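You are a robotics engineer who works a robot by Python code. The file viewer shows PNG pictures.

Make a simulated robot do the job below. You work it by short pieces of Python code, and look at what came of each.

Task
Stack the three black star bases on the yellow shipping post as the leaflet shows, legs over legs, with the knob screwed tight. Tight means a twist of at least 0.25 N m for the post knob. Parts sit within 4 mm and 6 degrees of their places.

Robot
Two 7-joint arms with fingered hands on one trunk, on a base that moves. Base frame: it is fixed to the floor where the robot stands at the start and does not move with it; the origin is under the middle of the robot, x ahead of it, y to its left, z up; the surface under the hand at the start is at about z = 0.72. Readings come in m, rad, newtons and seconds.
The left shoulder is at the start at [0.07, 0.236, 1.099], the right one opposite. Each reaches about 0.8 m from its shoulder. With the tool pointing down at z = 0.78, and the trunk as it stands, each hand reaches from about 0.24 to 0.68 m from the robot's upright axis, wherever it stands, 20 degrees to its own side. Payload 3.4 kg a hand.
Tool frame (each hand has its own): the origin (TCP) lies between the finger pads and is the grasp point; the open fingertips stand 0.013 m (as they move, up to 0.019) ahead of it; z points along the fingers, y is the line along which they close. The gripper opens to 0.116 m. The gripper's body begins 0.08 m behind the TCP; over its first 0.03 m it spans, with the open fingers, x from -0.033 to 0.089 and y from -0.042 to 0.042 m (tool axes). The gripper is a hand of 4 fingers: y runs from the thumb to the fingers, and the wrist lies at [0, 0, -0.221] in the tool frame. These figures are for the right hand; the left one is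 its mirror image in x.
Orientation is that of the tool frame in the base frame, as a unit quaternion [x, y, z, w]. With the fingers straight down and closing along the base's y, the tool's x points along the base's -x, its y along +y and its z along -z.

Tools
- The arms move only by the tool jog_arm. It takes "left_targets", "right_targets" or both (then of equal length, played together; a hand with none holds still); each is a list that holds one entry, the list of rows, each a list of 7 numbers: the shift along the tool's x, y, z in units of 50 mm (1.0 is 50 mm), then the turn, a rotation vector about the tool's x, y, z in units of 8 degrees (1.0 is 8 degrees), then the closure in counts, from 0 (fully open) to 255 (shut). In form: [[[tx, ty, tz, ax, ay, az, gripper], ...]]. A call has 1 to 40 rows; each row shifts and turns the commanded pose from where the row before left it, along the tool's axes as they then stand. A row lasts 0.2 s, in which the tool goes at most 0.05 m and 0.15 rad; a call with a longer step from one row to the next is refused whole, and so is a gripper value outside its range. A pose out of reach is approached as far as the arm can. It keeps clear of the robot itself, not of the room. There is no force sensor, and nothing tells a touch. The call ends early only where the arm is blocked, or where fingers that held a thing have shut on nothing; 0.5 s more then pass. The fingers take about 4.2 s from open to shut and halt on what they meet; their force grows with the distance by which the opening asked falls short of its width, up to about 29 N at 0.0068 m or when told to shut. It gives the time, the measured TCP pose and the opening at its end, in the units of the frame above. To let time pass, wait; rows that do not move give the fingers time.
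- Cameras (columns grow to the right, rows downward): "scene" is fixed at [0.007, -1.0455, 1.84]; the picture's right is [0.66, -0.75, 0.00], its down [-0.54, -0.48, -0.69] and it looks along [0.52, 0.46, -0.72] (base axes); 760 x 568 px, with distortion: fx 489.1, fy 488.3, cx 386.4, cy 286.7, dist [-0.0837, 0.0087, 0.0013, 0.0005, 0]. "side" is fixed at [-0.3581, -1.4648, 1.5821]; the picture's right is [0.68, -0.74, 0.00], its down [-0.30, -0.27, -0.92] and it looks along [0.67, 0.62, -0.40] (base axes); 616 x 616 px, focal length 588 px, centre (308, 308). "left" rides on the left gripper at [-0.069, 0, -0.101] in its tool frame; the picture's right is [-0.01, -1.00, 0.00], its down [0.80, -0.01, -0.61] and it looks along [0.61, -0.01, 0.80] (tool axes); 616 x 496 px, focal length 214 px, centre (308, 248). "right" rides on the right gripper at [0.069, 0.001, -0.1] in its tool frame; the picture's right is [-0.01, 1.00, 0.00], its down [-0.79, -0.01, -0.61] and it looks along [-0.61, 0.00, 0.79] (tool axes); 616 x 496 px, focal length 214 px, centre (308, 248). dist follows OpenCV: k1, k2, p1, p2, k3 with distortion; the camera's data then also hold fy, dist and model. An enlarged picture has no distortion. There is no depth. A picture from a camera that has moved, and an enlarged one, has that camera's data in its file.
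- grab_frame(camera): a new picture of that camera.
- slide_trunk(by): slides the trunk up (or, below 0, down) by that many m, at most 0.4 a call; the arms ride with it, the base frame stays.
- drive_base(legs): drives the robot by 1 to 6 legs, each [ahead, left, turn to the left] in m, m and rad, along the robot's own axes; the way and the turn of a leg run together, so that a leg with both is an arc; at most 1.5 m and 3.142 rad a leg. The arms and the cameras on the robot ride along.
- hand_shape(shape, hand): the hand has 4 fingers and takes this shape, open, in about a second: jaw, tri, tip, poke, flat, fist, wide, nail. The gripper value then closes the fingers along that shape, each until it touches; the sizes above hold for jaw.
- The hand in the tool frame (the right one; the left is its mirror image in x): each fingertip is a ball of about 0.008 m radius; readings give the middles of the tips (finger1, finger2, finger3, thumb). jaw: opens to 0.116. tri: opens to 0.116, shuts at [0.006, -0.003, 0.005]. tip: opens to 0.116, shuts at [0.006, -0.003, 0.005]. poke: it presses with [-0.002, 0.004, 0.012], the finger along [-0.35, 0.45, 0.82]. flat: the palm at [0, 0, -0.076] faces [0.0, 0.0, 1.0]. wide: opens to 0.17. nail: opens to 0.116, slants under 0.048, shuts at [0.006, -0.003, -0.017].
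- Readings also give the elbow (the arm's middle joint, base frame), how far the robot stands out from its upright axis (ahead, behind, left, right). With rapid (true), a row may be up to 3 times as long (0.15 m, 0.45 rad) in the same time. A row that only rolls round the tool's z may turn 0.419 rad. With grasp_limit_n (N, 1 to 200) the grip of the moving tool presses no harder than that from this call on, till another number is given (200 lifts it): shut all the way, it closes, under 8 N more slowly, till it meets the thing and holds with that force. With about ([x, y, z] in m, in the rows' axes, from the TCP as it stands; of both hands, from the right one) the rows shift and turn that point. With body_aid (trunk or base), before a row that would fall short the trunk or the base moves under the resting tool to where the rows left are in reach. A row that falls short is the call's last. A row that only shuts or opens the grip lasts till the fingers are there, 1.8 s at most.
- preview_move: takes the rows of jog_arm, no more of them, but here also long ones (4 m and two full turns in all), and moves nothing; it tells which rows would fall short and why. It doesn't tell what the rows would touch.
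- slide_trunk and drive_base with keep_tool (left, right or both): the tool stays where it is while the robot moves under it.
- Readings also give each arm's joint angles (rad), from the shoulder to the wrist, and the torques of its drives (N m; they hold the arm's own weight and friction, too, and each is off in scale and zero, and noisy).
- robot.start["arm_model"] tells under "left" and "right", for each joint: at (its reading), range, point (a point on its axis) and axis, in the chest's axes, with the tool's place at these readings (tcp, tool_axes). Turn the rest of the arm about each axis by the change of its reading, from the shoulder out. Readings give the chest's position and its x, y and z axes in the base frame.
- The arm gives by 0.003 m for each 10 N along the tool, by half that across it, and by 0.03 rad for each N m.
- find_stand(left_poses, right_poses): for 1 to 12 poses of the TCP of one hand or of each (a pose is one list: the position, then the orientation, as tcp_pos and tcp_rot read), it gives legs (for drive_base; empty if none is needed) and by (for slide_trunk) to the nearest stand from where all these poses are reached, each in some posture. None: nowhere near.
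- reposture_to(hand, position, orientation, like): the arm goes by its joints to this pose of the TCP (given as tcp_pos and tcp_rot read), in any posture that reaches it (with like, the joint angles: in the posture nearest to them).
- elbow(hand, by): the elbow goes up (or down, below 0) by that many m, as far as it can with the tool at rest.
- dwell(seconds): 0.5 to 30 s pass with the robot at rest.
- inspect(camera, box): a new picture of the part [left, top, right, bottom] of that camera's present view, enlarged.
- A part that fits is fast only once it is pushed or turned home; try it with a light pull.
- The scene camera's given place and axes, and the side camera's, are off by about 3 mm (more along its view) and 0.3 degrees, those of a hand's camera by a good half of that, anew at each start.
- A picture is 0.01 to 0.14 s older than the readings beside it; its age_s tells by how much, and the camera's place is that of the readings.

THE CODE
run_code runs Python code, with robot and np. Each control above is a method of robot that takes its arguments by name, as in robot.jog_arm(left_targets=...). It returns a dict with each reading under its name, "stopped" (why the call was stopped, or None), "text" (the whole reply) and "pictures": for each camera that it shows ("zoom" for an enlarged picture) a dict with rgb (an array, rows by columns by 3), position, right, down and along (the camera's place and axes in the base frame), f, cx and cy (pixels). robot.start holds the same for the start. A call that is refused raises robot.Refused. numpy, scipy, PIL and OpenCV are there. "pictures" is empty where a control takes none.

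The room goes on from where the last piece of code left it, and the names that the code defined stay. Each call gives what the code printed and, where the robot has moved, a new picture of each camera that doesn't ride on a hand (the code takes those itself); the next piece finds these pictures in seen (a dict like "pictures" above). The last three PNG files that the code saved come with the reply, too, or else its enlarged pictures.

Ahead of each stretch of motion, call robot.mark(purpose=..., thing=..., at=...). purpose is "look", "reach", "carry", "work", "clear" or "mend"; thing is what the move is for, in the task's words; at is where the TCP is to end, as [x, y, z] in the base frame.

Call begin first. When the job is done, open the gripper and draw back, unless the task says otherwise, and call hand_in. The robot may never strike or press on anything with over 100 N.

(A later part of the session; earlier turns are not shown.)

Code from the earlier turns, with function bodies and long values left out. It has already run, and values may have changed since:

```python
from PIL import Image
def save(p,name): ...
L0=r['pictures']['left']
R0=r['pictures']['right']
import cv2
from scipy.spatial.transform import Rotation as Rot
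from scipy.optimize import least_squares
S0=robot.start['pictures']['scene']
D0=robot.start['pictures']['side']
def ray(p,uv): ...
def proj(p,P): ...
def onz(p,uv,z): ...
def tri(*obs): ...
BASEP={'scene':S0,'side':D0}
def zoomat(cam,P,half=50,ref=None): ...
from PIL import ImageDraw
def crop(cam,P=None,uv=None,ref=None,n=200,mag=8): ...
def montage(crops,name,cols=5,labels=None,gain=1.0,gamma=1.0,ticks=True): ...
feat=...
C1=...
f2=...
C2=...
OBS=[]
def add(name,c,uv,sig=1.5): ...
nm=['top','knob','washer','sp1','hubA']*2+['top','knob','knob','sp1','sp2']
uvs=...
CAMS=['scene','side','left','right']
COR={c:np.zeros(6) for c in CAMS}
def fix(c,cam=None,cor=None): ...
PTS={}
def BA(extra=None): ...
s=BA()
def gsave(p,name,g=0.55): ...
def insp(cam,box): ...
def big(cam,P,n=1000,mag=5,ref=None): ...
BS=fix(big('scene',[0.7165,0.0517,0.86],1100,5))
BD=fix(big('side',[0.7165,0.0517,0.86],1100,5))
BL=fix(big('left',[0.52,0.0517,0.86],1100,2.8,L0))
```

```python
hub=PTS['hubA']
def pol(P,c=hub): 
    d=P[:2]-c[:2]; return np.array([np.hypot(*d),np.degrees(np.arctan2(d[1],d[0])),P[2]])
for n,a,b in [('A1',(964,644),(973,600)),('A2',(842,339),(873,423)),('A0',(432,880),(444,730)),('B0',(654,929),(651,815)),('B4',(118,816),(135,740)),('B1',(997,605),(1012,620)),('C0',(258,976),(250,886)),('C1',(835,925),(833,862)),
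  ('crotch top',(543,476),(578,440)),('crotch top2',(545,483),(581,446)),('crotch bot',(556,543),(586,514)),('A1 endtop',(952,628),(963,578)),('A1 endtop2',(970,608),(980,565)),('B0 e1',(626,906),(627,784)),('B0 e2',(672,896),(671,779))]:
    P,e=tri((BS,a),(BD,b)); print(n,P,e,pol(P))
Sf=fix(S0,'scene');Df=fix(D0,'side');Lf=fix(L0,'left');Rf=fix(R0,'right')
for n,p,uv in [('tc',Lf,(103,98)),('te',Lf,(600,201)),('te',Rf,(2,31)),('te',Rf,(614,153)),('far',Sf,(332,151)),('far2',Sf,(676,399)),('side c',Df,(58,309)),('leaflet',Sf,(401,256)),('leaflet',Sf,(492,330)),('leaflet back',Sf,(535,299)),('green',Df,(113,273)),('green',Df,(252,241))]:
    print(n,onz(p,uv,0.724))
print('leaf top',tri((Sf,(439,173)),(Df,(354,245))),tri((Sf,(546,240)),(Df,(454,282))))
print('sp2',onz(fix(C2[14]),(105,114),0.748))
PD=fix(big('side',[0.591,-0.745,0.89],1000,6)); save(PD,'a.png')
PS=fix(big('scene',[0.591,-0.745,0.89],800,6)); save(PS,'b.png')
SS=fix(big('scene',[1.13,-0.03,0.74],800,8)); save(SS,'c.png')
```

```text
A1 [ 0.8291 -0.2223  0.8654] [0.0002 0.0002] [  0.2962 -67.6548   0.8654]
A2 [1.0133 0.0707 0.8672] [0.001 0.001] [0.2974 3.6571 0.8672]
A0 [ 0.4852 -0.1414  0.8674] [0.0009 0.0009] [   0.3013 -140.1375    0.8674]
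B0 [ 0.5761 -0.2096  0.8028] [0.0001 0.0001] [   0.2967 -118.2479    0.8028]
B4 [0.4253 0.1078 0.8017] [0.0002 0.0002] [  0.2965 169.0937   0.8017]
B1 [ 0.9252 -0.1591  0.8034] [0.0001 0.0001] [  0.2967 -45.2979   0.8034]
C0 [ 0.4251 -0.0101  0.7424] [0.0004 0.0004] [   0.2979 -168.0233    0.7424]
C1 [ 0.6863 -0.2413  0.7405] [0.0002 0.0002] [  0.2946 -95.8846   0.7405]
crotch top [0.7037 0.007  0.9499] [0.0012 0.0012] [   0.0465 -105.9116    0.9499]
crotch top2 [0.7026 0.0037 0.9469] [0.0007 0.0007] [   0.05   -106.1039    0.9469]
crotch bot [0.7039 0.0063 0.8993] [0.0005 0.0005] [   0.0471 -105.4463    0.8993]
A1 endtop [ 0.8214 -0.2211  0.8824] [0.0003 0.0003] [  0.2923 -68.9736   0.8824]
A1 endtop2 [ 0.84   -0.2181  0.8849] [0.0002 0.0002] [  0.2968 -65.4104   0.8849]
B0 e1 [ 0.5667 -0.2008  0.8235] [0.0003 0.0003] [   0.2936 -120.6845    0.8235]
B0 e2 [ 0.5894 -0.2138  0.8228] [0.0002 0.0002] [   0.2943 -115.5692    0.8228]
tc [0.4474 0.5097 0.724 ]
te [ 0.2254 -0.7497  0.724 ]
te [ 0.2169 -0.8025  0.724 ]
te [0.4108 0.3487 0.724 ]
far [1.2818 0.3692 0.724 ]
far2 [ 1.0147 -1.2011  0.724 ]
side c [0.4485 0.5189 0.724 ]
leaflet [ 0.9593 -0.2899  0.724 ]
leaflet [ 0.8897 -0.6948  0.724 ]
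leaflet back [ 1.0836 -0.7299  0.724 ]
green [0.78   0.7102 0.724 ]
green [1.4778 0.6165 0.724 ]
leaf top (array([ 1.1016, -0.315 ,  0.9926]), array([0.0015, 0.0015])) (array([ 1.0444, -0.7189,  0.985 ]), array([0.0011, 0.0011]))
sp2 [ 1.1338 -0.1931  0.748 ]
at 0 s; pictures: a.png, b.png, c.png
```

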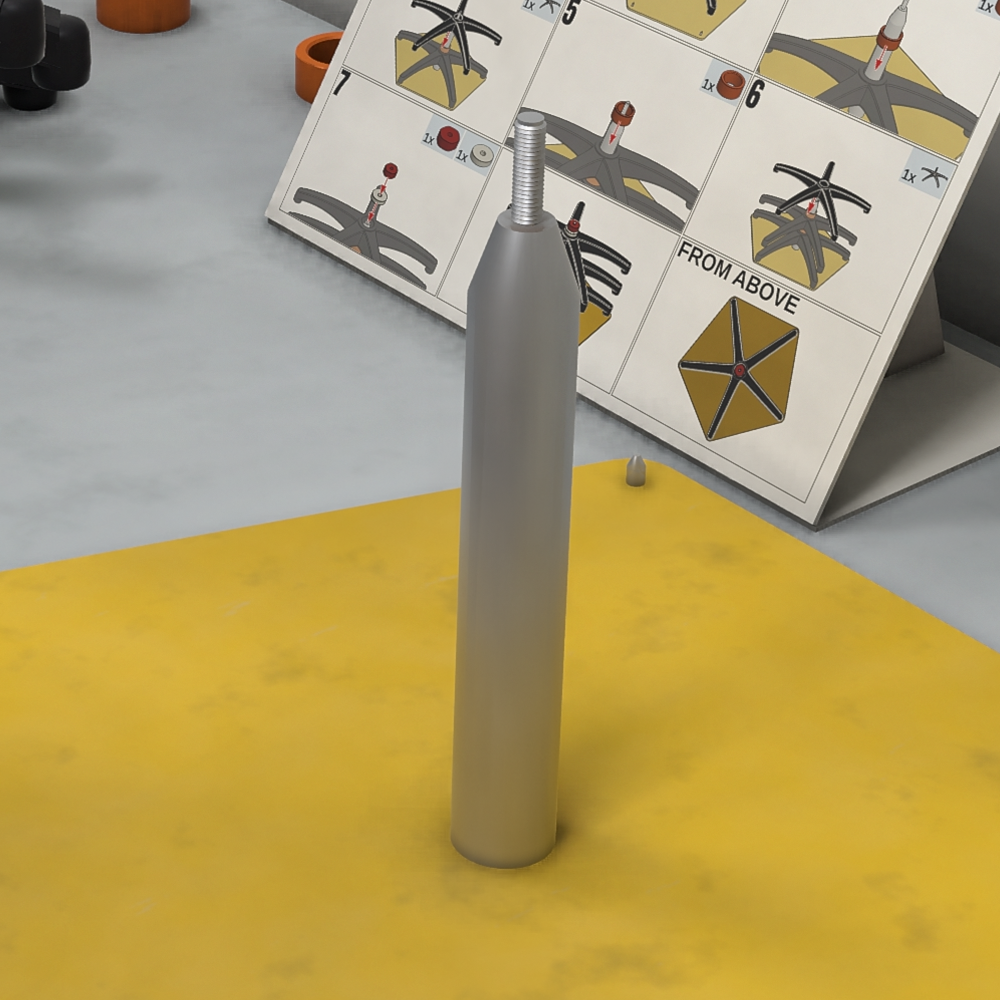

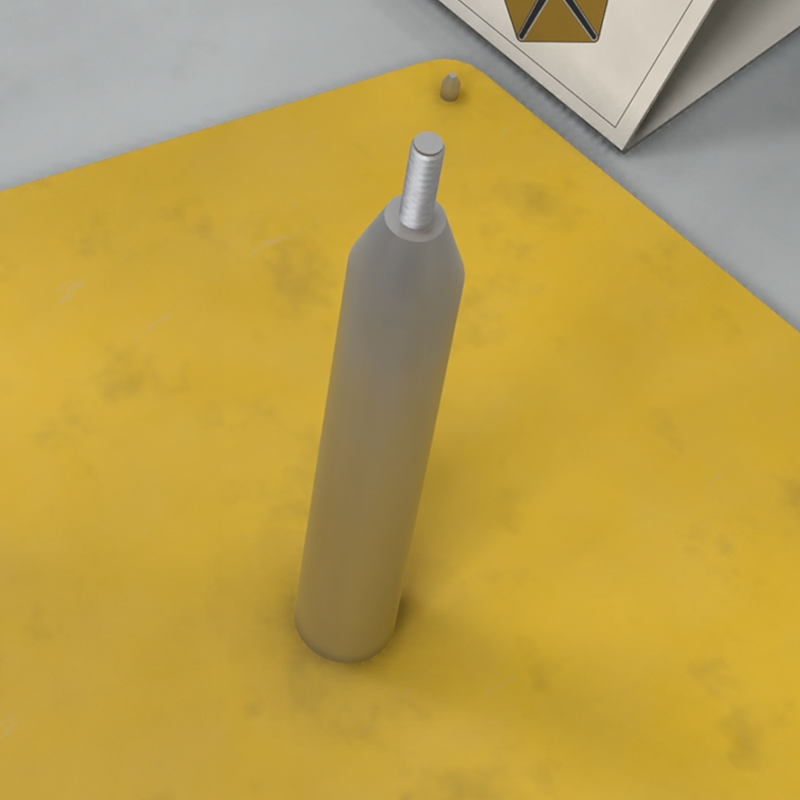

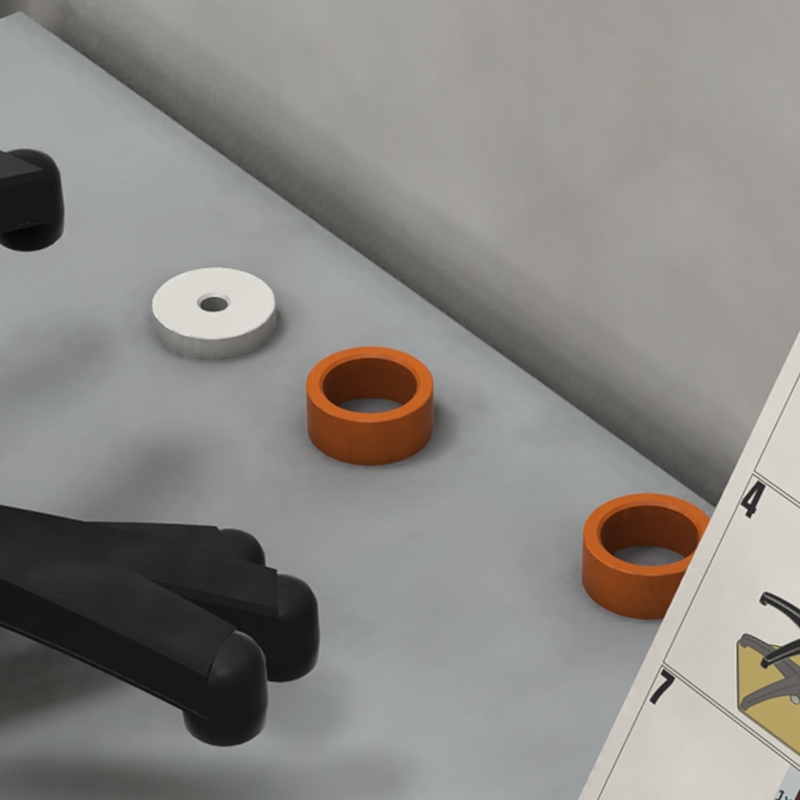

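```python
def width(p,P,px): return px*((np.array(P)-p['position'])@p['along'])/p['f']
def zon(p,uv,xy):
    o,d=ray(p,uv); t=((np.array(xy[:2])-o[:2])@d[:2])/(d[:2]@d[:2]); X=o+t*d; return X[2],np.linalg.norm(X[:2]-xy[:2])
post=PTS['top']
for n,uv in [('top',(530,118)),('thr L',(513,170)),('thr R',(544,170)),('sh L',(498,221)),('sh R',(556,221)),('cone L',(468,297)),('cone R',(580,300)),('mid L',(459,560)),('mid R',(569,560)),('bot L',(451,842)),('bot R',(556,845))]: print(n,zon(PD,uv,post))
for n,uv in [('sh L',(384,216)),('sh R',(445,222)),('cone L',(347,260)),('cone R',(465,276)),('bot L',(295,615)),('bot R',(398,628))]: print(n,zon(PS,uv,post))
print('plate z',zon(PD,(503,868),post[:2]+0.0215*(PD['position'][:2]-post[:2])/np.linalg.norm(PD['position'][:2]-post[:2])))
print('bore',zon(BS,(469,440),hub),zon(BS,(550,432),hub),'ring',zon(BS,(447,443),hub),zon(BS,(572,433),hub))
print('sp',[zon(SS,uv,PTS['sp1']) for uv in [(306,384),(434,384),(323,384),(417,384),(307,427),(433,427)]])
print('wa',[zon(SS,uv,PTS['washer']) for uv in [(152,304),(276,304),(200,304),(226,304),(196,302),(230,302),(153,323),(277,323)]])
kc=fix(C2[6]); print('knob',[zon(kc,uv,PTS['knob']) for uv in [(28,105),(180,100),(31,155),(181,145)]])
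kc=fix(C2[11]); 
for uv in [(99,41),(158,72),(159,139),(100,171),(39,140),(39,73),(33,105),(166,105)]: print(pol(onz(kc,uv,PTS['knob'][2]),PTS['knob']))
add('sp2',C2[14],(105,114)); 
print(tri((SS,(649,533)),(fix(C2[14]),(105,114))), onz(SS,(649,533),0.748))
# leg profile: leg A1 at -67.7 deg, side view; near-side edges
def legplane(p,uv,ang,wfun,c=hub):
    a=np.radians(ang); e=np.array([np.cos(a),np.sin(a),0]); n=np.array([-np.sin(a),np.cos(a),0])
    o,d=ray(p,uv); w=0
    for i in range(8):
        t=(w-(o-c)@n)/(d@n); X=o+t*d; r=(X-c)@e; w=wfun(r)
    return r,w,X[2]
wf=lambda r:-(0.0275-(r-0.038)*(0.0275-0.014)/(0.295-0.038))
for uv in [(582,446),(650,465),(720,490),(800,520),(880,555),(960,590),(586,514),(650,517),(720,527),(800,548),(880,580),(945,610)]: print(uv,np.array(legplane(BD,uv,-68,wf)))
for uv in [(445,428),(533,428),(439,560),(513,560),(431,740),(481,745)]:
    P=onz(BL,uv,0.93 if uv[1]<500 else 0.915 if uv[1]<600 else 0.88); print(uv,P,pol(P))
for uv in [(247,428),(355,428),(219,660),(282,695)]:
    P=onz(BL,uv,0.92 if uv[1]<500 else 0.88); print(uv,P,pol(P))
```

```text
top (np.float64(1.0502075128090018), np.float64(0.0004326065675730204))
thr L (np.float64(1.028841589819605), np.float64(0.0059510047524139855))
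thr R (np.float64(1.0293613138880928), np.float64(0.005487988602432131))
sh L (np.float64(1.0076429964826863), np.float64(0.010816121937628412))
sh R (np.float64(1.0086627760786195), np.float64(0.010722681879043978))
cone L (np.float64(0.9754542426107166), np.float64(0.02106606488765722))
cone R (np.float64(0.9762925481562844), np.float64(0.020977712077377086))
mid L (np.float64(0.8603442897070004), np.float64(0.02124728285741654))
mid R (np.float64(0.8628982210830182), np.float64(0.021427007084872357))
bot L (np.float64(0.7277074045621386), np.float64(0.020788980841803265))
bot R (np.float64(0.7292713473517153), np.float64(0.021577961625342448))
sh L (np.float64(1.0062185075413907), np.float64(0.01081980107374289))
sh R (np.float64(1.0094451396148938), np.float64(0.010595453117887637))
cone L (np.float64(0.9774116867652576), np.float64(0.02135022700140205))
cone R (np.float64(0.9815284600676032), np.float64(0.02116825751864942))
bot L (np.float64(0.7262637950452175), np.float64(0.020234801654708607))
bot R (np.float64(0.7339276472664782), np.float64(0.023076414867464624))
plate z (np.float64(0.7318269303949315), np.float64(0.0006088099247955855))
bore (np.float64(0.9534535224192073), np.float64(0.02432868976388831)) (np.float64(0.9499145548667749), np.float64(0.024629074806853467)) ring (np.float64(0.9542447115341615), np.float64(0.03759262071004419)) (np.float64(0.9470708308824458), np.float64(0.037702179500778074))
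sp [(np.float64(0.7464286300255176), np.float64(0.0300566387001206)), (np.float64(0.745698744522721), np.float64(0.030223320579585777)), (np.float64(0.7461342880754844), np.float64(0.022058774698519405)), (np.float64(0.7455979273903917), np.float64(0.022213313175501573)), (np.float64(0.7216761708131321), np.float64(0.03014723523054128)), (np.float64(0.7209133677932678), np.float64(0.029766382027975696))]
wa [(np.float64(0.7387958828983161), np.float64(0.02987485734035442)), (np.float64(0.7361619949023579), np.float64(0.030268987665061448)), (np.float64(0.7374096620023238), np.float64(0.006631527024826888)), (np.float64(0.7368515734577461), np.float64(0.005980851167665064)), (np.float64(0.7386613465304297), np.float64(0.008520850096358787)), (np.float64(0.7379333642039427), np.float64(0.00796499591629683)), (np.float64(0.7277791570331047), np.float64(0.029952293455496177)), (np.float64(0.7251080446674798), np.float64(0.03044370900168685))]
knob [(np.float64(0.7467713783870019), np.float64(0.02465319868711618)), (np.float64(0.7429264243427061), np.float64(0.025675857093884733)), (np.float64(0.7272425999427222), np.float64(0.025061571250788398)), (np.float64(0.7252717914151584), np.float64(0.024963817930134958))]
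[  0.0236 177.3787   0.7452]
[  0.0251 119.3211   0.7452]
[ 0.0251 59.0155  0.7452]
[ 0.0254 -3.1567  0.7452]
[  0.0269 -61.2966   0.7452]
[   0.0247 -119.8245    0.7452]
[  0.0247 -91.0711   0.7452]
[ 0.0245 90.1443  0.7452]
(array([ 1.1312, -0.1937,  0.749 ]), array([0.0005, 0.0005])) [ 1.1317 -0.1934  0.748 ]
(582, 446) [ 0.0372 -0.0275  0.9456]
(650, 465) [ 0.0848 -0.025   0.9379]
(720, 490) [ 0.1329 -0.0225  0.9264]
(800, 520) [ 0.1874 -0.0197  0.9124]
(880, 555) [ 0.2411 -0.0168  0.8951]
(960, 590) [ 0.2944 -0.014   0.878 ]
(586, 514) [ 0.0361 -0.0276  0.8988]
(650, 517) [ 0.0821 -0.0252  0.9021]
(720, 527) [ 0.1313 -0.0226  0.901 ]
(800, 548) [ 0.1864 -0.0197  0.8933]
(880, 580) [ 0.2405 -0.0169  0.8781]
(945, 610) [ 0.284  -0.0146  0.8631]
(445, 428) [0.5477 0.0975 0.93  ] [  0.1749 164.8321   0.93  ]
(533, 428) [0.5481 0.063  0.93  ] [  0.1687 176.1666   0.93  ]
(439, 560) [0.5112 0.1031 0.915 ] [  0.2116 165.9566   0.915 ]
(513, 560) [0.5116 0.0699 0.915 ] [  0.2057 174.934    0.915 ]
(431, 740) [0.4396 0.1145 0.88  ] [  0.2839 167.2335   0.88  ]
(481, 745) [0.4375 0.0861 0.88  ] [  0.2811 172.9688   0.88  ]
(247, 428) [0.5488 0.1779 0.92  ] [  0.2098 143.0367   0.92  ]
(355, 428) [0.5494 0.1344 0.92  ] [  0.1865 153.678    0.92  ]
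(219, 660) [0.4743 0.2247 0.88  ] [  0.2976 144.4656   0.88  ]
(282, 695) [0.4595 0.1945 0.88  ] [  0.294  150.9442   0.88  ]
at 0 s; pictures: none, as the robot has not moved
```

```python
RB=fix(big('scene',[0.0,0.0,0.75],1100,2.2)); save(RB,'a.png')
LB=fix(big('left',[0.0,0.0,0.7],1000,3,L0)); save(LB,'b.png')
def Rtool(yaw,tilt=0,tdir=None):
    """fingers down; tool x horizontal at azimuth yaw (deg); fingers then lean by tilt toward azimuth tdir"""
    a=np.radians(yaw); x=np.array([np.cos(a),np.sin(a),0]); z=np.array([0,0,-1.]); R=np.c_[x,np.cross(z,x),z]
    if tilt:
        b=np.radians(tdir); ax=np.cross(z,[np.cos(b),np.sin(b),0]); R=Rot.from_rotvec(ax*np.radians(tilt)).as_matrix()@R
    return R
def pose7(p,R): return [float(v) for v in list(p)+list(Rot.from_matrix(R).as_quat())]
PTS['sp2']=np.array([1.1315,-0.1935,0.748])
for n in ['sp1','sp2','washer']:
  for tilt in [0,20,35,50]:
    P=PTS[n].copy(); P[2]=0.74
    for h in ['left','right']:
        R=Rtool(170,tilt,-10)
        r=robot.find_stand(**{h+'_poses':[pose7(P,R)]})
        print(n,tilt,h,r['text'].replace('\n',' | '))
```

```text
sp1 0 left legs: None | by: None
sp1 0 right legs: None | by: None
sp1 20 left legs: None | by: None
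sp1 20 right legs: None | by: None
sp1 35 left legs: [[0.3, 0.075, 0.0], [0.0, 0.0, -1.047]] | by: 0.0
sp1 35 right legs: [[0.3, 0.075, 0.0], [0.0, 0.0, 0.524]] | by: -0.1
sp1 50 left legs: [[0.3, -0.075, 0.0], [0.0, 0.0, -0.524]] | by: -0.1
sp1 50 right legs: [[0.3, 0.075, 0.0], [0.0, 0.0, 0.524]] | by: -0.1
sp2 0 left legs: None | by: None
sp2 0 right legs: None | by: None
sp2 20 left legs: None | by: None
sp2 20 right legs: None | by: None
sp2 35 left legs: [[0.3, -0.3, 0.0], [0.0, 0.0, -0.524]] | by: -0.1
sp2 35 right legs: [[0.3, 0.0, 0.0], [0.0, 0.0, 0.524]] | by: -0.1
sp2 50 left legs: [[0.3, -0.3, 0.0], [0.0, 0.0, -0.524]] | by: -0.1
sp2 50 right legs: [[0.3, 0.0, 0.0], [0.0, 0.0, 0.524]] | by: -0.1
washer 0 left legs: None | by: None
washer 0 right legs: None | by: None
washer 20 left legs: None | by: None
washer 20 right legs: None | by: None
washer 35 left legs: [[0.3, 0.075, 0.0], [0.0, 0.0, -1.047]] | by: 0.0
washer 35 right legs: None | by: None
washer 50 left legs: [[0.3, 0.075, 0.0], [0.0, 0.0, -1.047]] | by: 0.0
washer 50 right legs: [[0.225, 0.15, 0.0], [0.0, 0.0, 1.047]] | by: -0.2
at 0 s; pictures: scene, side, a.png, b.png
```

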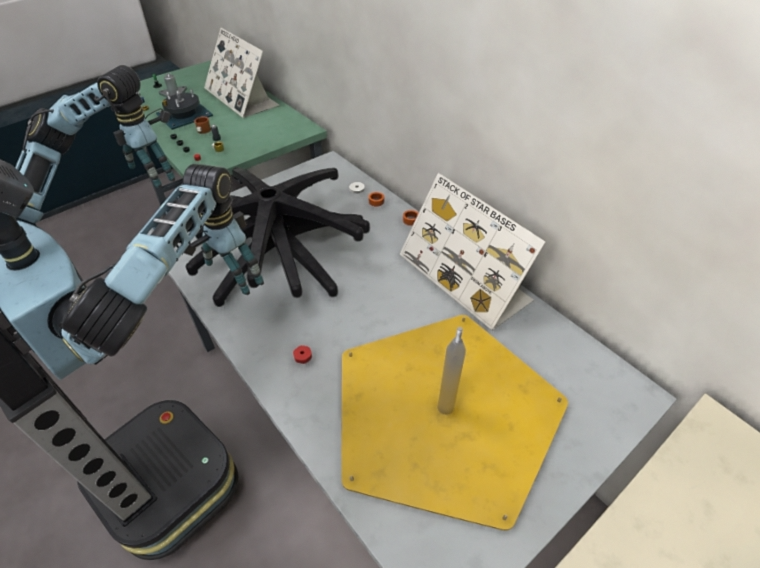

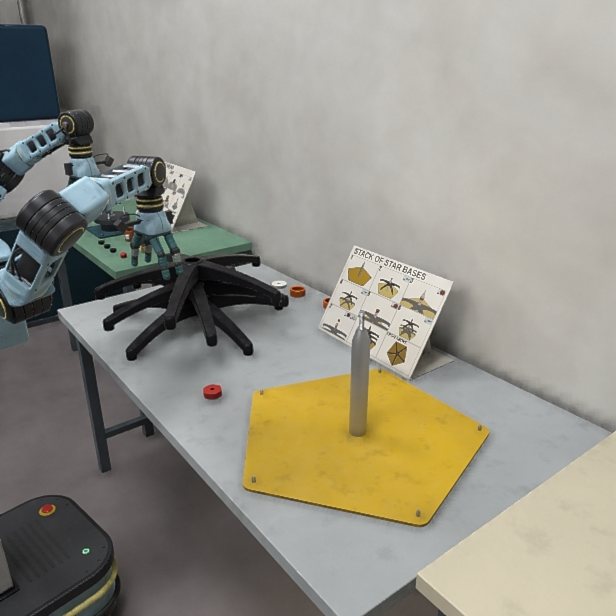

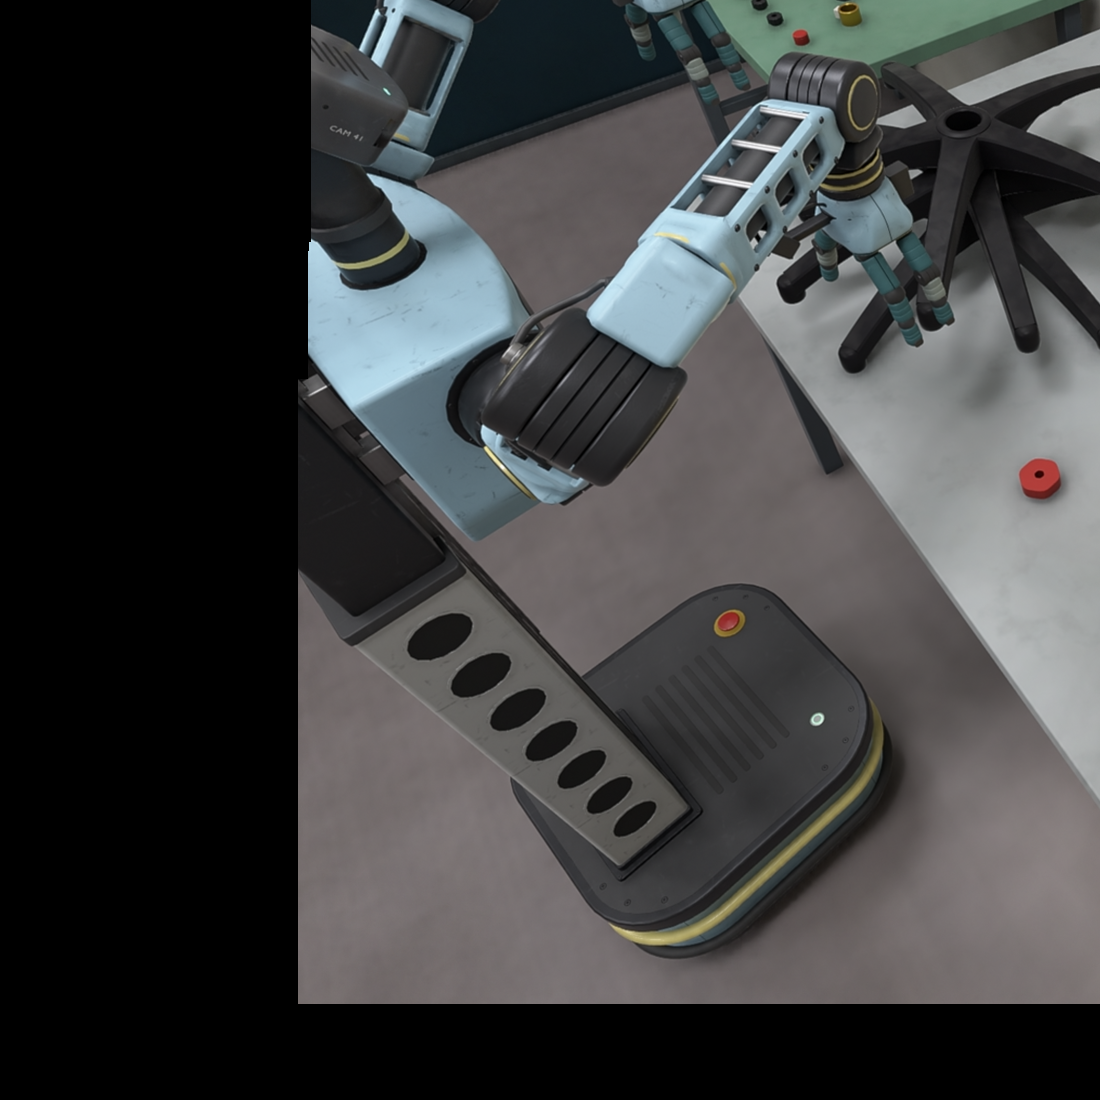

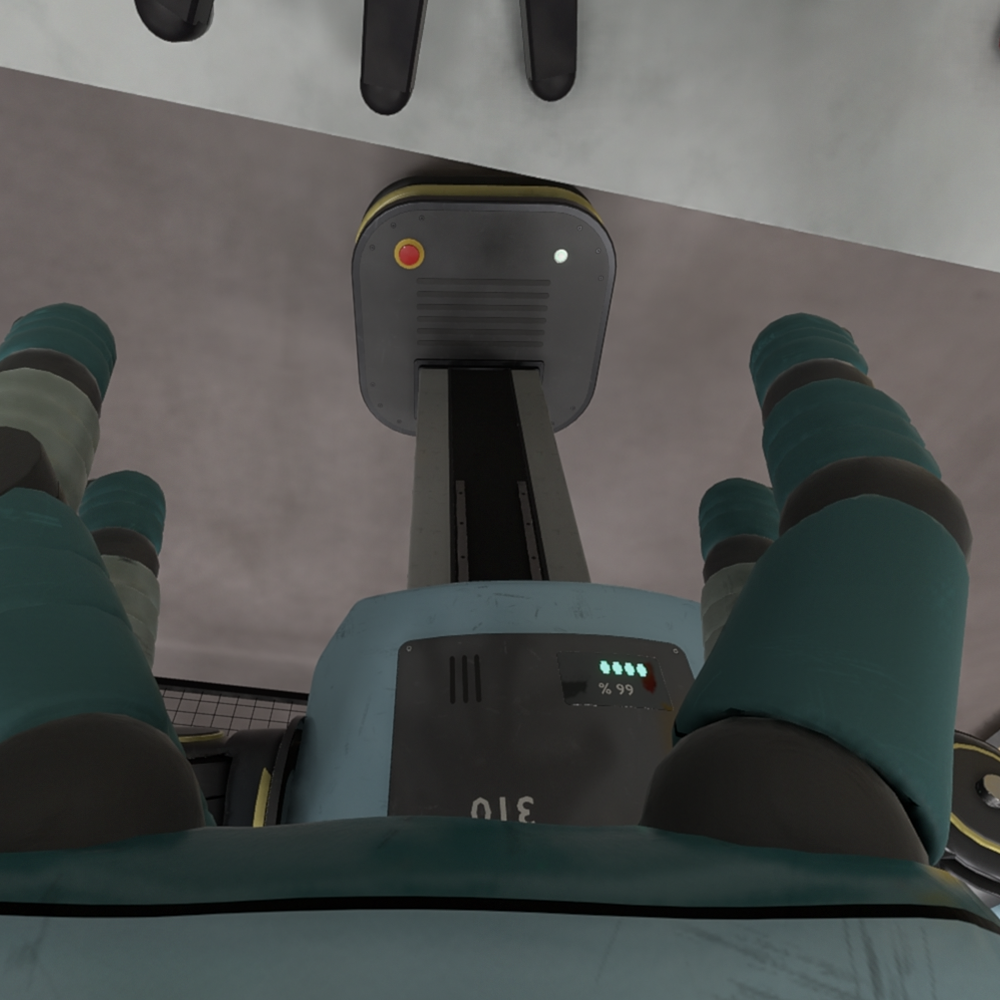

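```python
print('estop',tri((RB,(729,622)),(LB,(409,254))),'led',tri((RB,(817,719)),(LB,(561,256))))
print('col foot FR',tri((RB,(693,809)),(LB,(539,369))))
def ony(p,uv,y):
    o,d=ray(p,uv); return o+d*(y-o[1])/d[1]
def onx(p,uv,x):
    o,d=ray(p,uv); return o+d*(x-o[0])/d[0]
for y in (-0.10,-0.12): print('col',[ony(RB,uv,y) for uv in [(693,809),(620,866),(466,571),(348,644)]])
for y in (-0.14,-0.16): print('chest',[ony(RB,uv,y) for uv in [(478,540),(355,408),(520,320),(535,508)]])
print('chest corner side',[ony(Df,(28,345),y) for y in(-0.12,-0.14,-0.16)])
for x in (0.12,0.14,0.16,0.18): print(x,[onx(LB,uv,x) for uv in [(520,580),(356,600),(408,649),(675,651)]])
CB=fix(big('side',[0.15,-0.1,0.7],1000,3)); save(CB,'a.png')
print('table legs',onz(Df,(105,471),0),onz(Df,(148,435),0))
```

```text
estop (array([0.1378, 0.1191, 0.2536]), array([0.0019, 0.0019])) led (array([ 0.1371, -0.1236,  0.2513]), array([0.0015, 0.0015]))
col foot FR (array([-0.0571, -0.1084,  0.2616]), array([0.0001, 0.0001]))
col [array([-0.0577, -0.1   ,  0.2475]), array([-0.1635, -0.1   ,  0.2578]), array([-0.0573, -0.1   ,  0.8918]), array([-0.1646, -0.1   ,  0.8952])]
col [array([-0.0563, -0.12  ,  0.2813]), array([-0.1598, -0.12  ,  0.2913]), array([-0.0559, -0.12  ,  0.9119]), array([-0.1609, -0.12  ,  0.9152])]
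chest [array([-0.0306, -0.14  ,  0.9579]), array([-0.0324, -0.14  ,  1.1566]), array([ 0.1024, -0.14  ,  1.1557]), array([ 0.022 , -0.14  ,  0.9532])]
chest [array([-0.0297, -0.16  ,  0.9774]), array([-0.0315, -0.16  ,  1.1717]), array([ 0.1004, -0.16  ,  1.1708]), array([ 0.0217, -0.16  ,  0.9728])]
chest corner side [array([ 0.1017, -0.12  ,  0.9339]), array([ 0.0949, -0.14  ,  0.9435]), array([ 0.088 , -0.16  ,  0.9531])]
0.12 [array([0.12  , 0.0088, 0.9414]), array([0.12  , 0.1305, 0.9626]), array([0.12  , 0.0909, 1.0059]), array([ 0.12  , -0.0898,  1.0061])]
0.14 [array([0.14  , 0.0124, 0.9606]), array([0.14  , 0.1273, 0.9805]), array([0.14  , 0.09  , 1.0214]), array([ 0.14  , -0.0806,  1.0216])]
0.16 [array([0.16  , 0.0161, 0.9797]), array([0.16  , 0.1241, 0.9985]), array([0.16 , 0.089, 1.037]), array([ 0.16  , -0.0714,  1.0371])]
0.18 [array([0.18  , 0.0198, 0.9989]), array([0.18  , 0.1209, 1.0165]), array([0.18  , 0.088 , 1.0525]), array([ 0.18  , -0.0621,  1.0526])]
table legs [0.4927 0.4647 0.    ] [0.7511 0.5476 0.    ]
at 0 s; pictures: a.png
```

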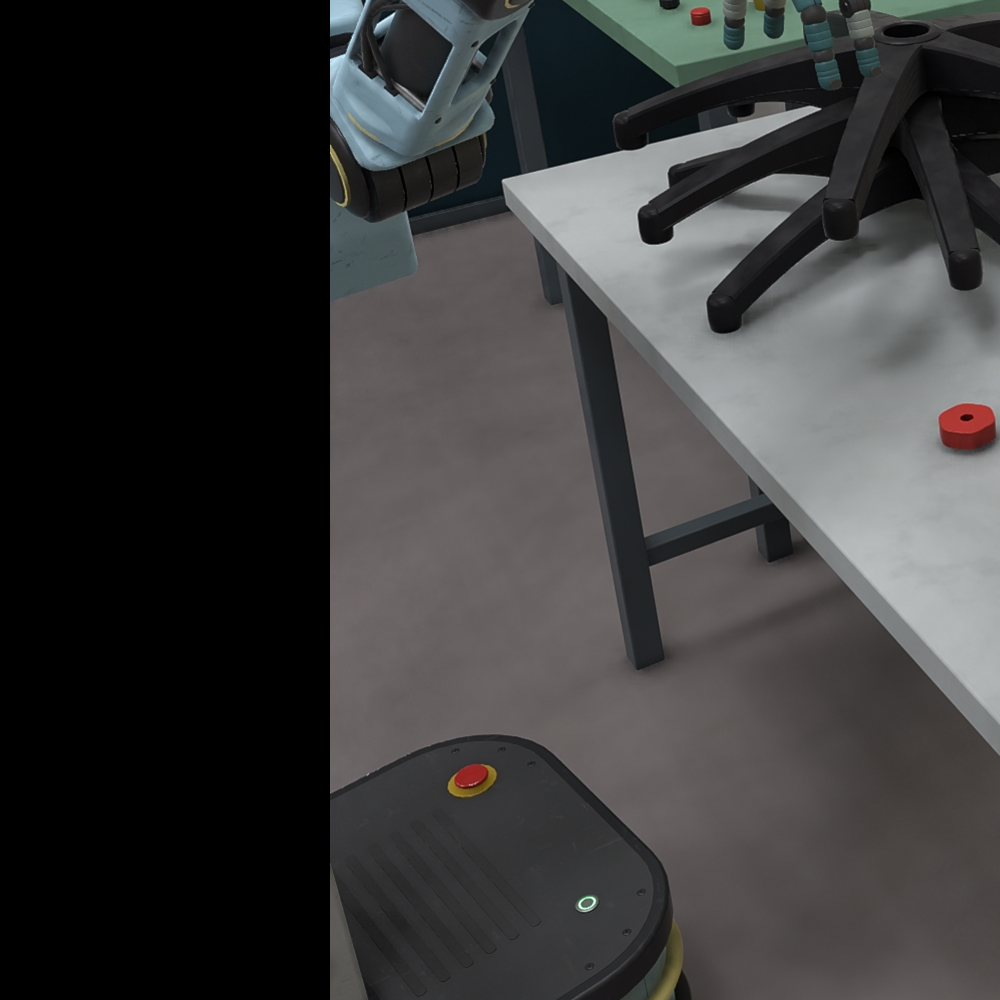

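```python
AM=robot.start['arm_model']
def fk(h,q):
    m=AM[h]; R=np.eye(3); t=np.zeros(3); pts=[];axs=[]
    for i in range(7):
        p=R@np.array(m['point'][i])+t; a=R@np.array(m['axis'][i]); a/=np.linalg.norm(a); pts.append(p); axs.append(a)
        Q=Rot.from_rotvec(a*(q[i]-m['at'][i])).as_matrix(); R=Q@R; t=Q@(t-p)+p
    return R@np.array(m['tcp'])+t, R@np.array(m['tool_axes']).T, np.array(pts), np.array(axs)
def Rz(deg): return Rot.from_euler('z',deg,degrees=True).as_matrix()
def ik(h,p,R,stand,q0=None,w=0.003):
    x,y,hd,cz=stand; C=Rz(hd); pl=C.T@(np.array(p)-[x,y,cz]); Rl=C.T@R
    rg=np.array(AM[h]['range']); q0=np.clip(np.array(AM[h]['at'] if q0 is None else q0),rg[:,0]+.01,rg[:,1]-.01)
    def res(q):
        a,b,_,_=fk(h,q); return np.r_[a-pl,0.2*Rot.from_matrix(b@Rl.T).as_rotvec(),w*(q-q0)]
    s=least_squares(res,q0,bounds=(rg[:,0],rg[:,1])); a,b,pts,_=fk(h,s.x)
    return s.x,np.linalg.norm(s.fun[:6]),pts@C.T+[x,y,cz]
ST=dict(robot.start); LOG=[]
def upd(r,show=True):
    global ST
    ST=dict(r); LOG.append({k:v for k,v in r.items() if k!='pictures'})
    if show:
        print('t',r['t'],'stopped',r['stopped'],'base',r['robot x, y, heading'],'chest',r['chest position'])
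        for h in('left','right'):
            p,R=cur(h); print(' ',h,p,'x',R[:,0],'z',R[:,2],'gap',r[h+'_finger_gap'],'\n     q',r[h+'_joint angles'],'tq',r[h+'_joint torques'],'elb',r[h+'_elbow'])
    elif r['stopped']: print('STOPPED',r['stopped'])
    return r
def cur(h): return np.array(ST[h+'_tcp_pos'],float),Rot.from_quat(ST[h+'_tcp_rot']).as_matrix()
def torows(poses,grips):
    rows=[]
    for (p0,R0_),(p1,R1),g in zip(poses[:-1],poses[1:],np.broadcast_to(grips,len(poses)-1)):
        rows.append([float(v) for v in np.r_[R0_.T@(p1-p0)/0.05,np.degrees(Rot.from_matrix(R0_.T@R1).as_rotvec())/8,g]])
    return rows
def slerp(R0_,R1,s): return R0_@Rot.from_rotvec(s*Rot.from_matrix(R0_.T@R1).as_rotvec()).as_matrix()
def ease(n):
    t=np.arange(n+1)/n; return 0.5-0.5*np.cos(np.pi*t)
def sm(s,a=0,b=1):
    t=np.clip((s-a)/(b-a),0,1); return 0.5-0.5*np.cos(np.pi*t)
def bez(P,s):
    P=[np.array(p,float) for p in P]
    while len(P)>1: P=[(1-s)*a+s*b for a,b in zip(P[:-1],P[1:])]
    return P[0]
def path(h,p1,R1,n,via=(),start=None):
    p0,R0_=start or cur(h); return [(bez([p0,*via,p1],s),slerp(R0_,R1,s)) for s in ease(n)]
def cnt(gap): return float(np.clip(255*(1-gap/0.116),0,255))
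def legfor(x,y,hd,frm=None):
    x0,y0,h0=frm or ST['robot x, y, heading']; th=np.radians(hd)-h0
    d=Rz(np.degrees(h0))[:2,:2].T@np.array([x-x0,y-y0])
    V=np.eye(2) if abs(th)<1e-6 else np.array([[np.sin(th),-(1-np.cos(th))],[1-np.cos(th),np.sin(th)]])/th
    a=np.linalg.solve(V,d); return [float(a[0]),float(a[1]),float(th)]
def az(a): return np.array([np.cos(np.radians(a)),np.sin(np.radians(a)),0])
UP=np.array([0,0,1.]); U=az(-10); V=az(80)
RG=0.105
def leggrip(h,hubtop,a):
    R=Rtool(a if h=='right' else a+180,10,a+180)
    tipc=np.array(hubtop)+RG*az(a)-0.035*UP
    return tipc-0.005*R[:,2],R
sP=0.20*U+0.12*V; sQ=post-0.5*U
print(sP,sQ)
for nme,hb,a,stand in [('A',hub,148,(*sP[:2],-10,1.1)),('Aup',hub+[0,0,.21],170.2,(*sP[:2],-10,1.22)),('Adown',np.r_[post[:2],0.834],170.2,(*sQ[:2],-10,1.22)),('C',hub-[0,0,.126],192,(*sP[:2],-10,1.15))]:
    for h,da in(('left',-72),('right',72)):
        q,e,pts=ik(h,*leggrip(h,hb,a+da),stand); print(nme,h,q,round(e,4),'elbow',pts[3])
for n,h,u,v,hd,ap in [('sp1','left',.29,-0.03,-25,-10),('sp1','left',.30,-0.08,-10,-5),('sp2','left',.29,-0.2,-25,-10),('sp2','left',.30,-0.2,-10,-10),('sp2','left',.30,-0.2,-35,-10),('washer','left',.29,0.05,-25,-10)]:
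  for cz in(1.1,1.16,1.22):
    s_=u*U+v*V; P=PTS[n].copy();P[2]=0.74
    q,e,pts=ik(h,P,Rtool(ap if h=='left' else ap+180,45,ap),(*s_[:2],hd,cz),q0=[1.3,.4,-1.2,.8,-.8,1,2]); print(n,hd,cz,q,round(e,4),'elbow',pts[3],'wrist',pts[5])
```

```text
[0.2178 0.0834 0.    ] [ 0.0985 -0.6582  1.0504]
A left [ 1.8254  0.753  -1.7926  1.6058 -1.2578  1.4027  0.7433] 0.0001 elbow [0.5645 0.4322 1.1493]
A right [-1.1519  2.5656  1.256   1.9791 -1.36    1.15    2.0398] 0.017 elbow [ 0.4447 -0.3234  1.1923]
Aup left [ 2.0584  0.828  -1.7723  1.7828 -1.1627  1.4982  1.2556] 0.0001 elbow [0.5388 0.4529 1.3116]
Aup right [-1.1519  2.5656  1.4562  1.7217 -1.1877  1.4169  1.448 ] 0.0119 elbow [ 0.4432 -0.3221  1.3176]
Adown left [ 1.2585  0.6008 -1.7838  1.5843 -1.8118  1.0255  1.3646] 0.0002 elbow [ 0.4538 -0.3467  1.1404]
Adown right [-1.1519  2.5656  0.5259  1.9397 -1.4796  0.3869  1.4548] 0.0788 elbow [ 0.3237 -1.0756  1.2949]
C left [ 1.3004  0.8492 -1.7032  1.9592 -1.9206  1.1685  1.8713] 0.0003 elbow [0.5489 0.4551 1.0927]
C right [-1.1519  2.5656  0.7179  1.8623 -1.2627  0.5442  0.934 ] 0.0859 elbow [ 0.4445 -0.3305  1.2288]
sp1 -25 1.1 [ 1.2259  0.3382 -1.8155  0.199  -1.4732  0.3983  1.8241] 0.0048 elbow [0.6951 0.0593 1.0036] wrist [0.9758 0.007  0.8967]
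sp1 -25 1.16 [ 1.1254  0.3257 -1.8672  0.197  -1.5128  0.2634  1.9321] 0.0272 elbow [0.684  0.0612 1.0375] wrist [0.9524 0.0116 0.9019]
sp1 -25 1.22 [ 1.0412  0.3123 -1.9361  0.1958 -1.6298  0.162   2.132 ] 0.0555 elbow [0.6722 0.0633 1.076 ] wrist [0.9279 0.0164 0.9167]
sp1 -10 1.1 [ 1.2496  0.1104 -1.9224  0.1978 -1.6003  0.341   2.0106] 0.0477 elbow [0.6439 0.0492 1.0044] wrist [0.9261 0.0034 0.8986]
sp1 -10 1.16 [ 1.1645  0.1094 -1.9692  0.1972 -1.6851  0.2467  2.1405] 0.0699 elbow [0.6345 0.0511 1.0417] wrist [0.9063 0.0074 0.9108]
sp1 -10 1.22 [ 1.083   0.1107 -1.9487  0.1965 -1.8902  0.1821  2.3248] 0.0972 elbow [0.6245 0.053  1.0824] wrist [0.8853 0.0116 0.9301]
sp2 -25 1.1 [ 1.2285  0.3379 -1.8316  0.1981 -1.4819  0.3576  1.846 ] 0.0271 elbow [ 0.6657 -0.1082  1.0038] wrist [ 0.9466 -0.1602  0.8973]
sp2 -25 1.16 [ 1.1355  0.3269 -1.8787  0.1974 -1.5294  0.2439  1.9568] 0.0495 elbow [ 0.6555 -0.1063  1.0397] wrist [ 0.9252 -0.1561  0.9065]
sp2 -25 1.22 [ 1.0555  0.3148 -1.9324  0.1963 -1.6521  0.1581  2.1472] 0.0773 elbow [ 0.6447 -0.1043  1.0794] wrist [ 0.9026 -0.1517  0.9238]
sp2 -10 1.1 [ 1.2536  0.0544 -1.9284  0.1979 -1.5936  0.3085  1.9745] 0.0708 elbow [ 0.6205 -0.0841  1.0054] wrist [ 0.8998 -0.1467  0.9006]
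sp2 -10 1.16 [ 1.1713  0.0558 -1.9477  0.1974 -1.6998  0.2298  2.0936] 0.0928 elbow [ 0.6119 -0.082   1.044 ] wrist [ 0.8817 -0.1422  0.9156]
sp2 -10 1.22 [ 1.0912  0.0596 -1.9015  0.1968 -1.9117  0.1759  2.2544] 0.1196 elbow [ 0.6026 -0.0798  1.0855] wrist [ 0.8624 -0.1374  0.9367]
sp2 -35 1.1 [ 1.2206  0.7538 -1.7406  0.6017 -1.851   0.4062  2.2036] 0.0003 elbow [ 0.7147 -0.0743  1.0207] wrist [ 0.9777 -0.1661  0.8968]
sp2 -35 1.16 [ 1.0736  0.522  -1.7513  0.1975 -1.3908  0.2711  1.7786] 0.0115 elbow [ 0.6953 -0.1275  1.0361] wrist [ 0.9649 -0.1647  0.8988]
sp2 -35 1.22 [ 0.9839  0.4955 -1.8421  0.1961 -1.4416  0.1502  1.9491] 0.0401 elbow [ 0.6825 -0.1262  1.0735] wrist [ 0.9383 -0.1615  0.9114]
washer -25 1.1 [ 1.2534  0.5183 -1.8229  0.456  -1.6576  0.3901  2.014 ] 0.0003 elbow [0.7174 0.1859 1.0152] wrist [0.9891 0.1147 0.8968]
washer -25 1.16 [ 1.1086  0.3729 -1.7933  0.1978 -1.4329  0.2677  1.7744] 0.0178 elbow [0.6994 0.1526 1.0367] wrist [0.9696 0.1167 0.9   ]
washer -25 1.22 [ 1.0227  0.3553 -1.8757  0.1964 -1.5003  0.154   1.9399] 0.0463 elbow [0.6871 0.1538 1.0745] wrist [0.9437 0.1196 0.9135]
at 0 s; pictures: none, as the robot has not moved
```

```python
sP=0.188*U+0.13*V
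for h,da in(('left',-72),('right',72)):
  for dz in (0,0.12):
    p,R=leggrip(h,hub,148+da)
    q,e,pts=ik(h,p+dz*UP,R,(*sP[:2],-10,1.1),q0=[1.83,0.75,-1.79,1.6,-1.26,1.4,1.0]); print(h,q,round(e,4),'elbow',pts[3])
robot.mark(purpose='reach',thing='first black star base',at=[float(v) for v in leggrip('right',hub,220)[0]])
leg=legfor(sP[0],sP[1],-10,frm=[0,0,0]); print(leg,sP)
r=upd(robot.drive_base(legs=[leg])); print(r['text'])
```

```text
left [ 1.8016  0.698  -1.7703  1.5365 -1.2626  1.4121  0.7343] 0.0 elbow [0.5618 0.4303 1.1469]
left [ 1.9745  0.6313 -1.6687  1.387  -1.1402  1.6567  0.7187] 0.0 elbow [0.5557 0.4153 1.1912]
right [ 1.9037  0.5225 -1.8097  1.8702 -1.3859  1.2654  2.0085] 0.0001 elbow [ 0.4496 -0.3001  1.1768]
right [ 2.1271  0.4926 -1.7198  1.7283 -1.127   1.4525  1.9104] 0.0001 elbow [ 0.4301 -0.2885  1.2318]
[0.19886716371480764, 0.11326373516417775, -0.17453292519943295] [0.2077 0.0954 0.    ]
t 2.5 stopped None base [0.206, 0.0975, -0.185] chest [0.2083, 0.0955, 1.0986]
  left [0.6171 0.0964 1.1813] x [-0.9834  0.1812  0.0002] z [ 0.0002  0.002  -1.    ] gap 0.116 
     q [2.208, 0.391, -1.428, 1.405, -1.004, 2.011, -0.382] tq [9.08, -0.6, 2.95, -3.01, -0.06, 0.02, 0.01] elb [0.5388, 0.3552, 1.2632]
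  right [ 0.5041 -0.2741  1.1113] x [-0.9838  0.1793  0.0002] z [ 0.0002  0.002  -1.    ] gap 0.1159 
     q [0.098, 2.323, 0.312, 1.929, -0.723, 1.628, 2.04] tq [4.94, 5.07, 4.66, -2.7, -0.09, -0.14, -0.05] elb [0.2044, -0.3407, 1.2946]
t: 2.5
left_tcp_pos: [0.6171, 0.0964, 1.1813]
left_tcp_rot: [0.091, 0.996, 0.001, 0.0]
left_finger_gap: 0.116
left_shape: jaw
left_fingertips: [[-0.0193, 0.0662, 0.0047], [0.0193, 0.0662, 0.0055], [0.0194, -0.0667, 0.0053], [-0.0186, -0.0659, 0.0049]]
left_joint angles: [2.208, 0.391, -1.428, 1.405, -1.004, 2.011, -0.382]
left_joint torques: [9.08, -0.6, 2.95, -3.01, -0.06, 0.02, 0.01]
left_elbow: [0.5388, 0.3552, 1.2632]
right_tcp_pos: [0.5041, -0.2741, 1.1113]
right_tcp_rot: [0.09, 0.996, 0.001, 0.0]
right_finger_gap: 0.1159
right_shape: jaw
right_fingertips: [[0.019, 0.0653, 0.0053], [-0.0195, 0.0657, 0.0053], [-0.0193, -0.0667, 0.0045], [0.0195, -0.0661, 0.0056]]
right_joint angles: [0.098, 2.323, 0.312, 1.929, -0.723, 1.628, 2.04]
right_joint torques: [4.94, 5.07, 4.66, -2.7, -0.09, -0.14, -0.05]
right_elbow: [0.2044, -0.3407, 1.2946]
trunk travel left (down, up): [-0.606, 0.334]
robot x, y, heading: [0.206, 0.0975, -0.185]
stands out: [0.499, 0.263, 0.381, 0.508]
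chest position: [0.2083, 0.0955, 1.0986]
chest axes: [[0.9837, -0.1801, -0.0015], [0.1801, 0.9837, 0.0009], [0.0013, -0.0012, 1.0]]
at 2 s; pictures: scene, side
```

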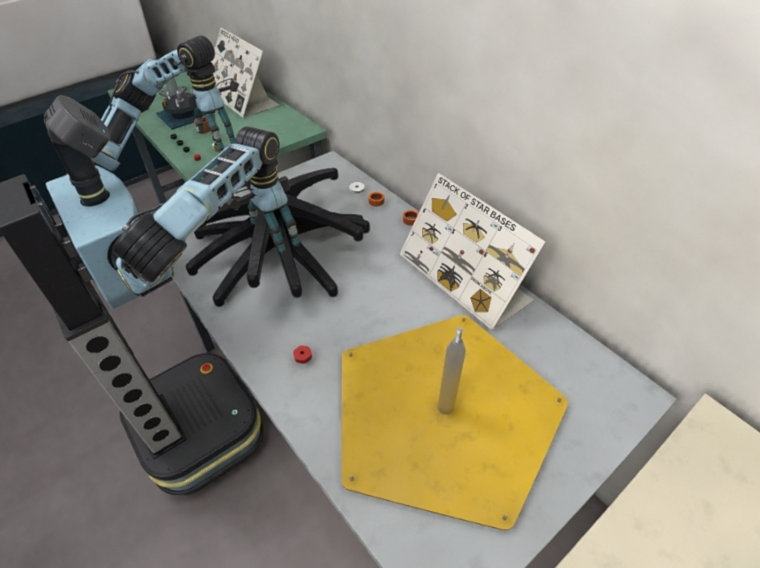

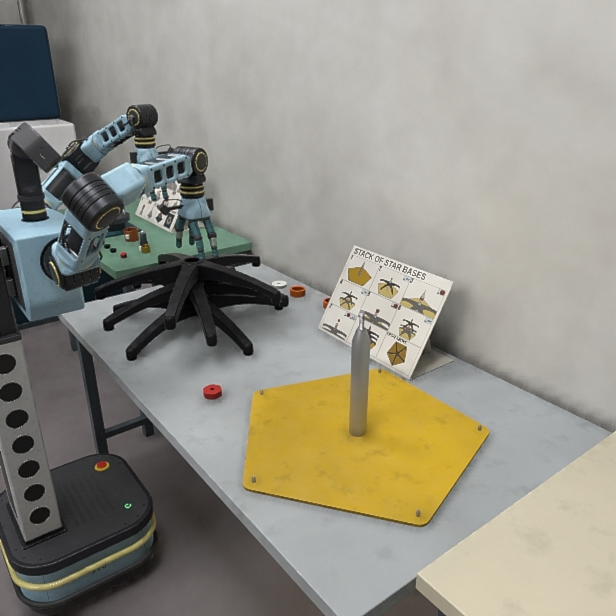

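```python
def gf(cam):
    p=dict(robot.grab_frame(camera=cam)['pictures'][cam]); p['cam']=cam; return p
L1=gf('left');R1=gf('right')
Image.fromarray(np.hstack([L1['rgb'],R1['rgb']])).save('a.png')
def visible(ref,names):
    out=[]
    for n in names:
        if (PTS[n]-ref['position'])@ref['along']>0.05:
            u,v=proj(fix(ref),PTS[n])
            if 5<u<611 and 5<v<375: out.append(n)
    return out
def cropf(cam,P,ref=None,**k):
    """crop centred on where the corrected camera expects P (returns uncorrected camera)"""
    ref=ref or BASEP[cam]; return crop(cam,uv=tuple(proj(fix(ref,cam),P)),ref=ref,**k)
lab=[('left',n) for n in visible(L1,PTS)]+[('right',n) for n in visible(R1,PTS)]
C3=[cropf(c,PTS[n],L1 if c=='left' else R1,mag=6) for c,n in lab]; montage(C3,'b.png',labels=[f'{i} {c} {n}' for i,(c,n) in enumerate(lab)])
```

```text
at 2 s; pictures: a.png, b.png
```

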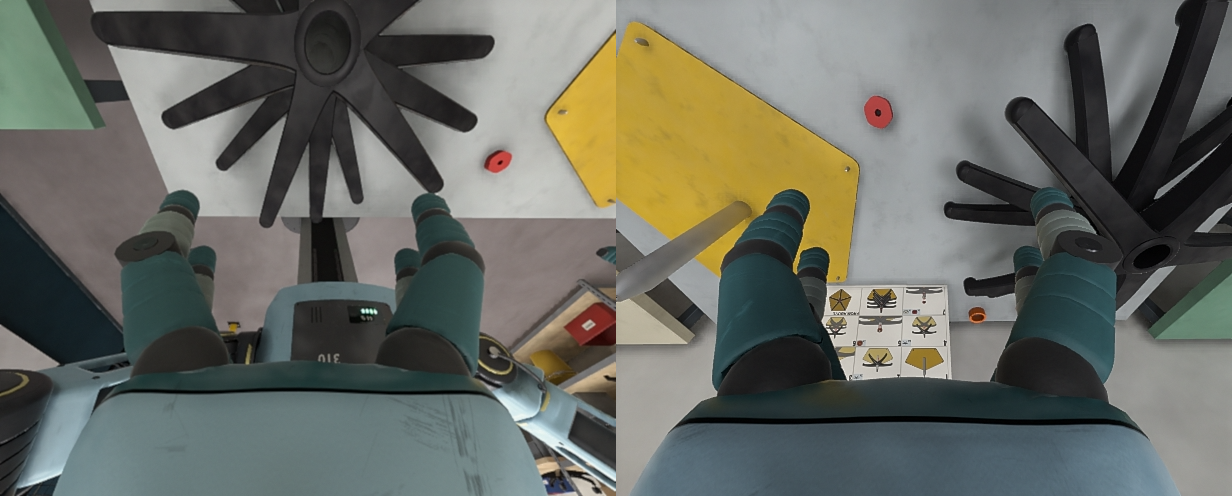

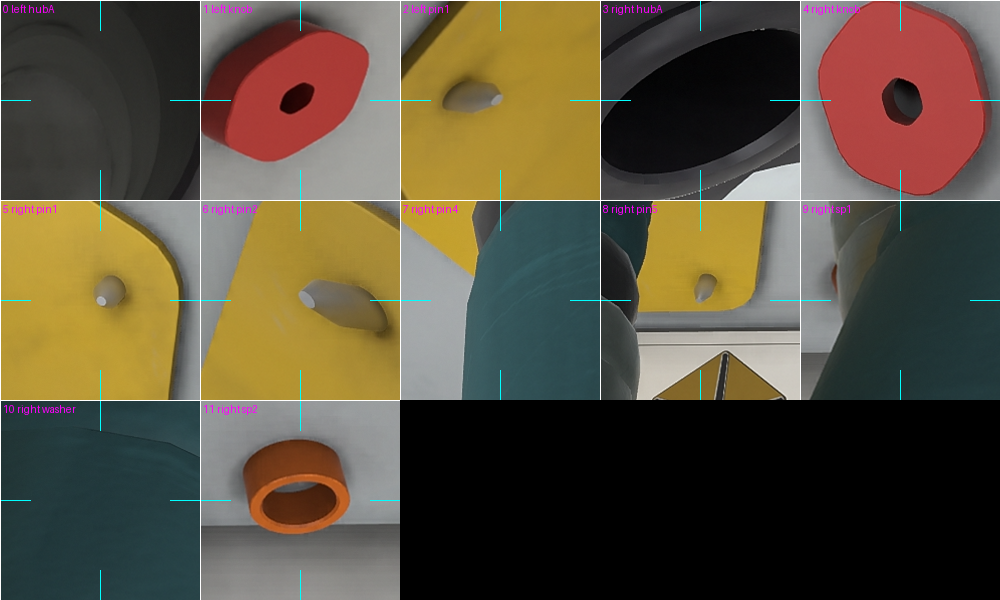

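```python
for i,uv in [(1,(97,98)),(2,(97,99.5)),(4,(102,101.5)),(5,(101,101)),(6,(107,100.5)),(8,(101,100)),(11,(100,104))]: add(lab[i][1],C3[i],uv)
def circ(c,r,n=60,R=np.eye(3)): 
    t=np.linspace(0,2*np.pi,n); return np.array(c)+(np.c_[r*np.cos(t),r*np.sin(t),0*t])@R.T
def legw(r): return 0.0275-(r-0.038)*(0.0275-0.014)/(0.295-0.038)
def starmodel(c,a,R=np.eye(3)):
    L=[circ([0,0,0],0.0245),circ([0,0,-0.003],0.0376)]
    rr=np.array([0.038,0.085,0.133,0.187,0.241,0.294]); zt=np.array([.9456,.9379,.9264,.9124,.8951,.878])-.9516; zb=np.array([.8988,.9021,.901,.8933,.8781,.860])-.9516
    for k in range(5):
        Q=Rz(a+72*k)
        for s in(-1,1):
            L.append(np.c_[rr,s*legw(rr),zt]@Q.T); L.append(np.c_[rr,s*legw(rr),zb]@Q.T)
        L.append(circ([0.298,0,-0.103],0.0135,30)@Q.T)
    return [l@R.T+c for l in L]
def overlay(p,lines,name=None,g=0.55,col=(255,60,60),dots=False):
    im=(255*(p['rgb']/255.)**g).astype(np.uint8).copy()
    for l in lines:
        l=np.array(l)
        if ((l-p['position'])@p['along']).min()<0.02: continue
        uv=np.atleast_2d(proj(p,l))
        if np.abs(uv).max()>2e4: continue
        if dots or len(uv)==1:
            for a in uv: cv2.circle(im,tuple(int(v) for v in np.round(a*16)),20,col,-1,cv2.LINE_AA,4)
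        else: cv2.polylines(im,[np.round(uv*16).astype(np.int32)],False,col,1,cv2.LINE_AA,4)
    if name: Image.fromarray(im).save(name)
    return im
HL=crop('left',uv=(326,48),ref=L1,n=500,mag=5); HR=crop('right',uv=(536,256),ref=R1,n=500,mag=6)
Image.fromarray(np.hstack([overlay(fix(HL),starmodel(hub,4)),overlay(fix(HR),starmodel(hub,4))])).save('a.png')
print(proj(fix(HL),hub),proj(fix(HR),hub))
B1=big('left',[0.62,0.07,0.9],1200,2.8,L1); im=overlay(fix(B1),starmodel(hub,4)+starmodel(hub-0.063*UP,25.9)+starmodel(hub-0.126*UP,48)); Image.fromarray(im[200:950]).save('b.png')
```

```text
[277.4175 244.0096] [239.589  251.5645]
at 2 s; pictures: a.png, b.png
```

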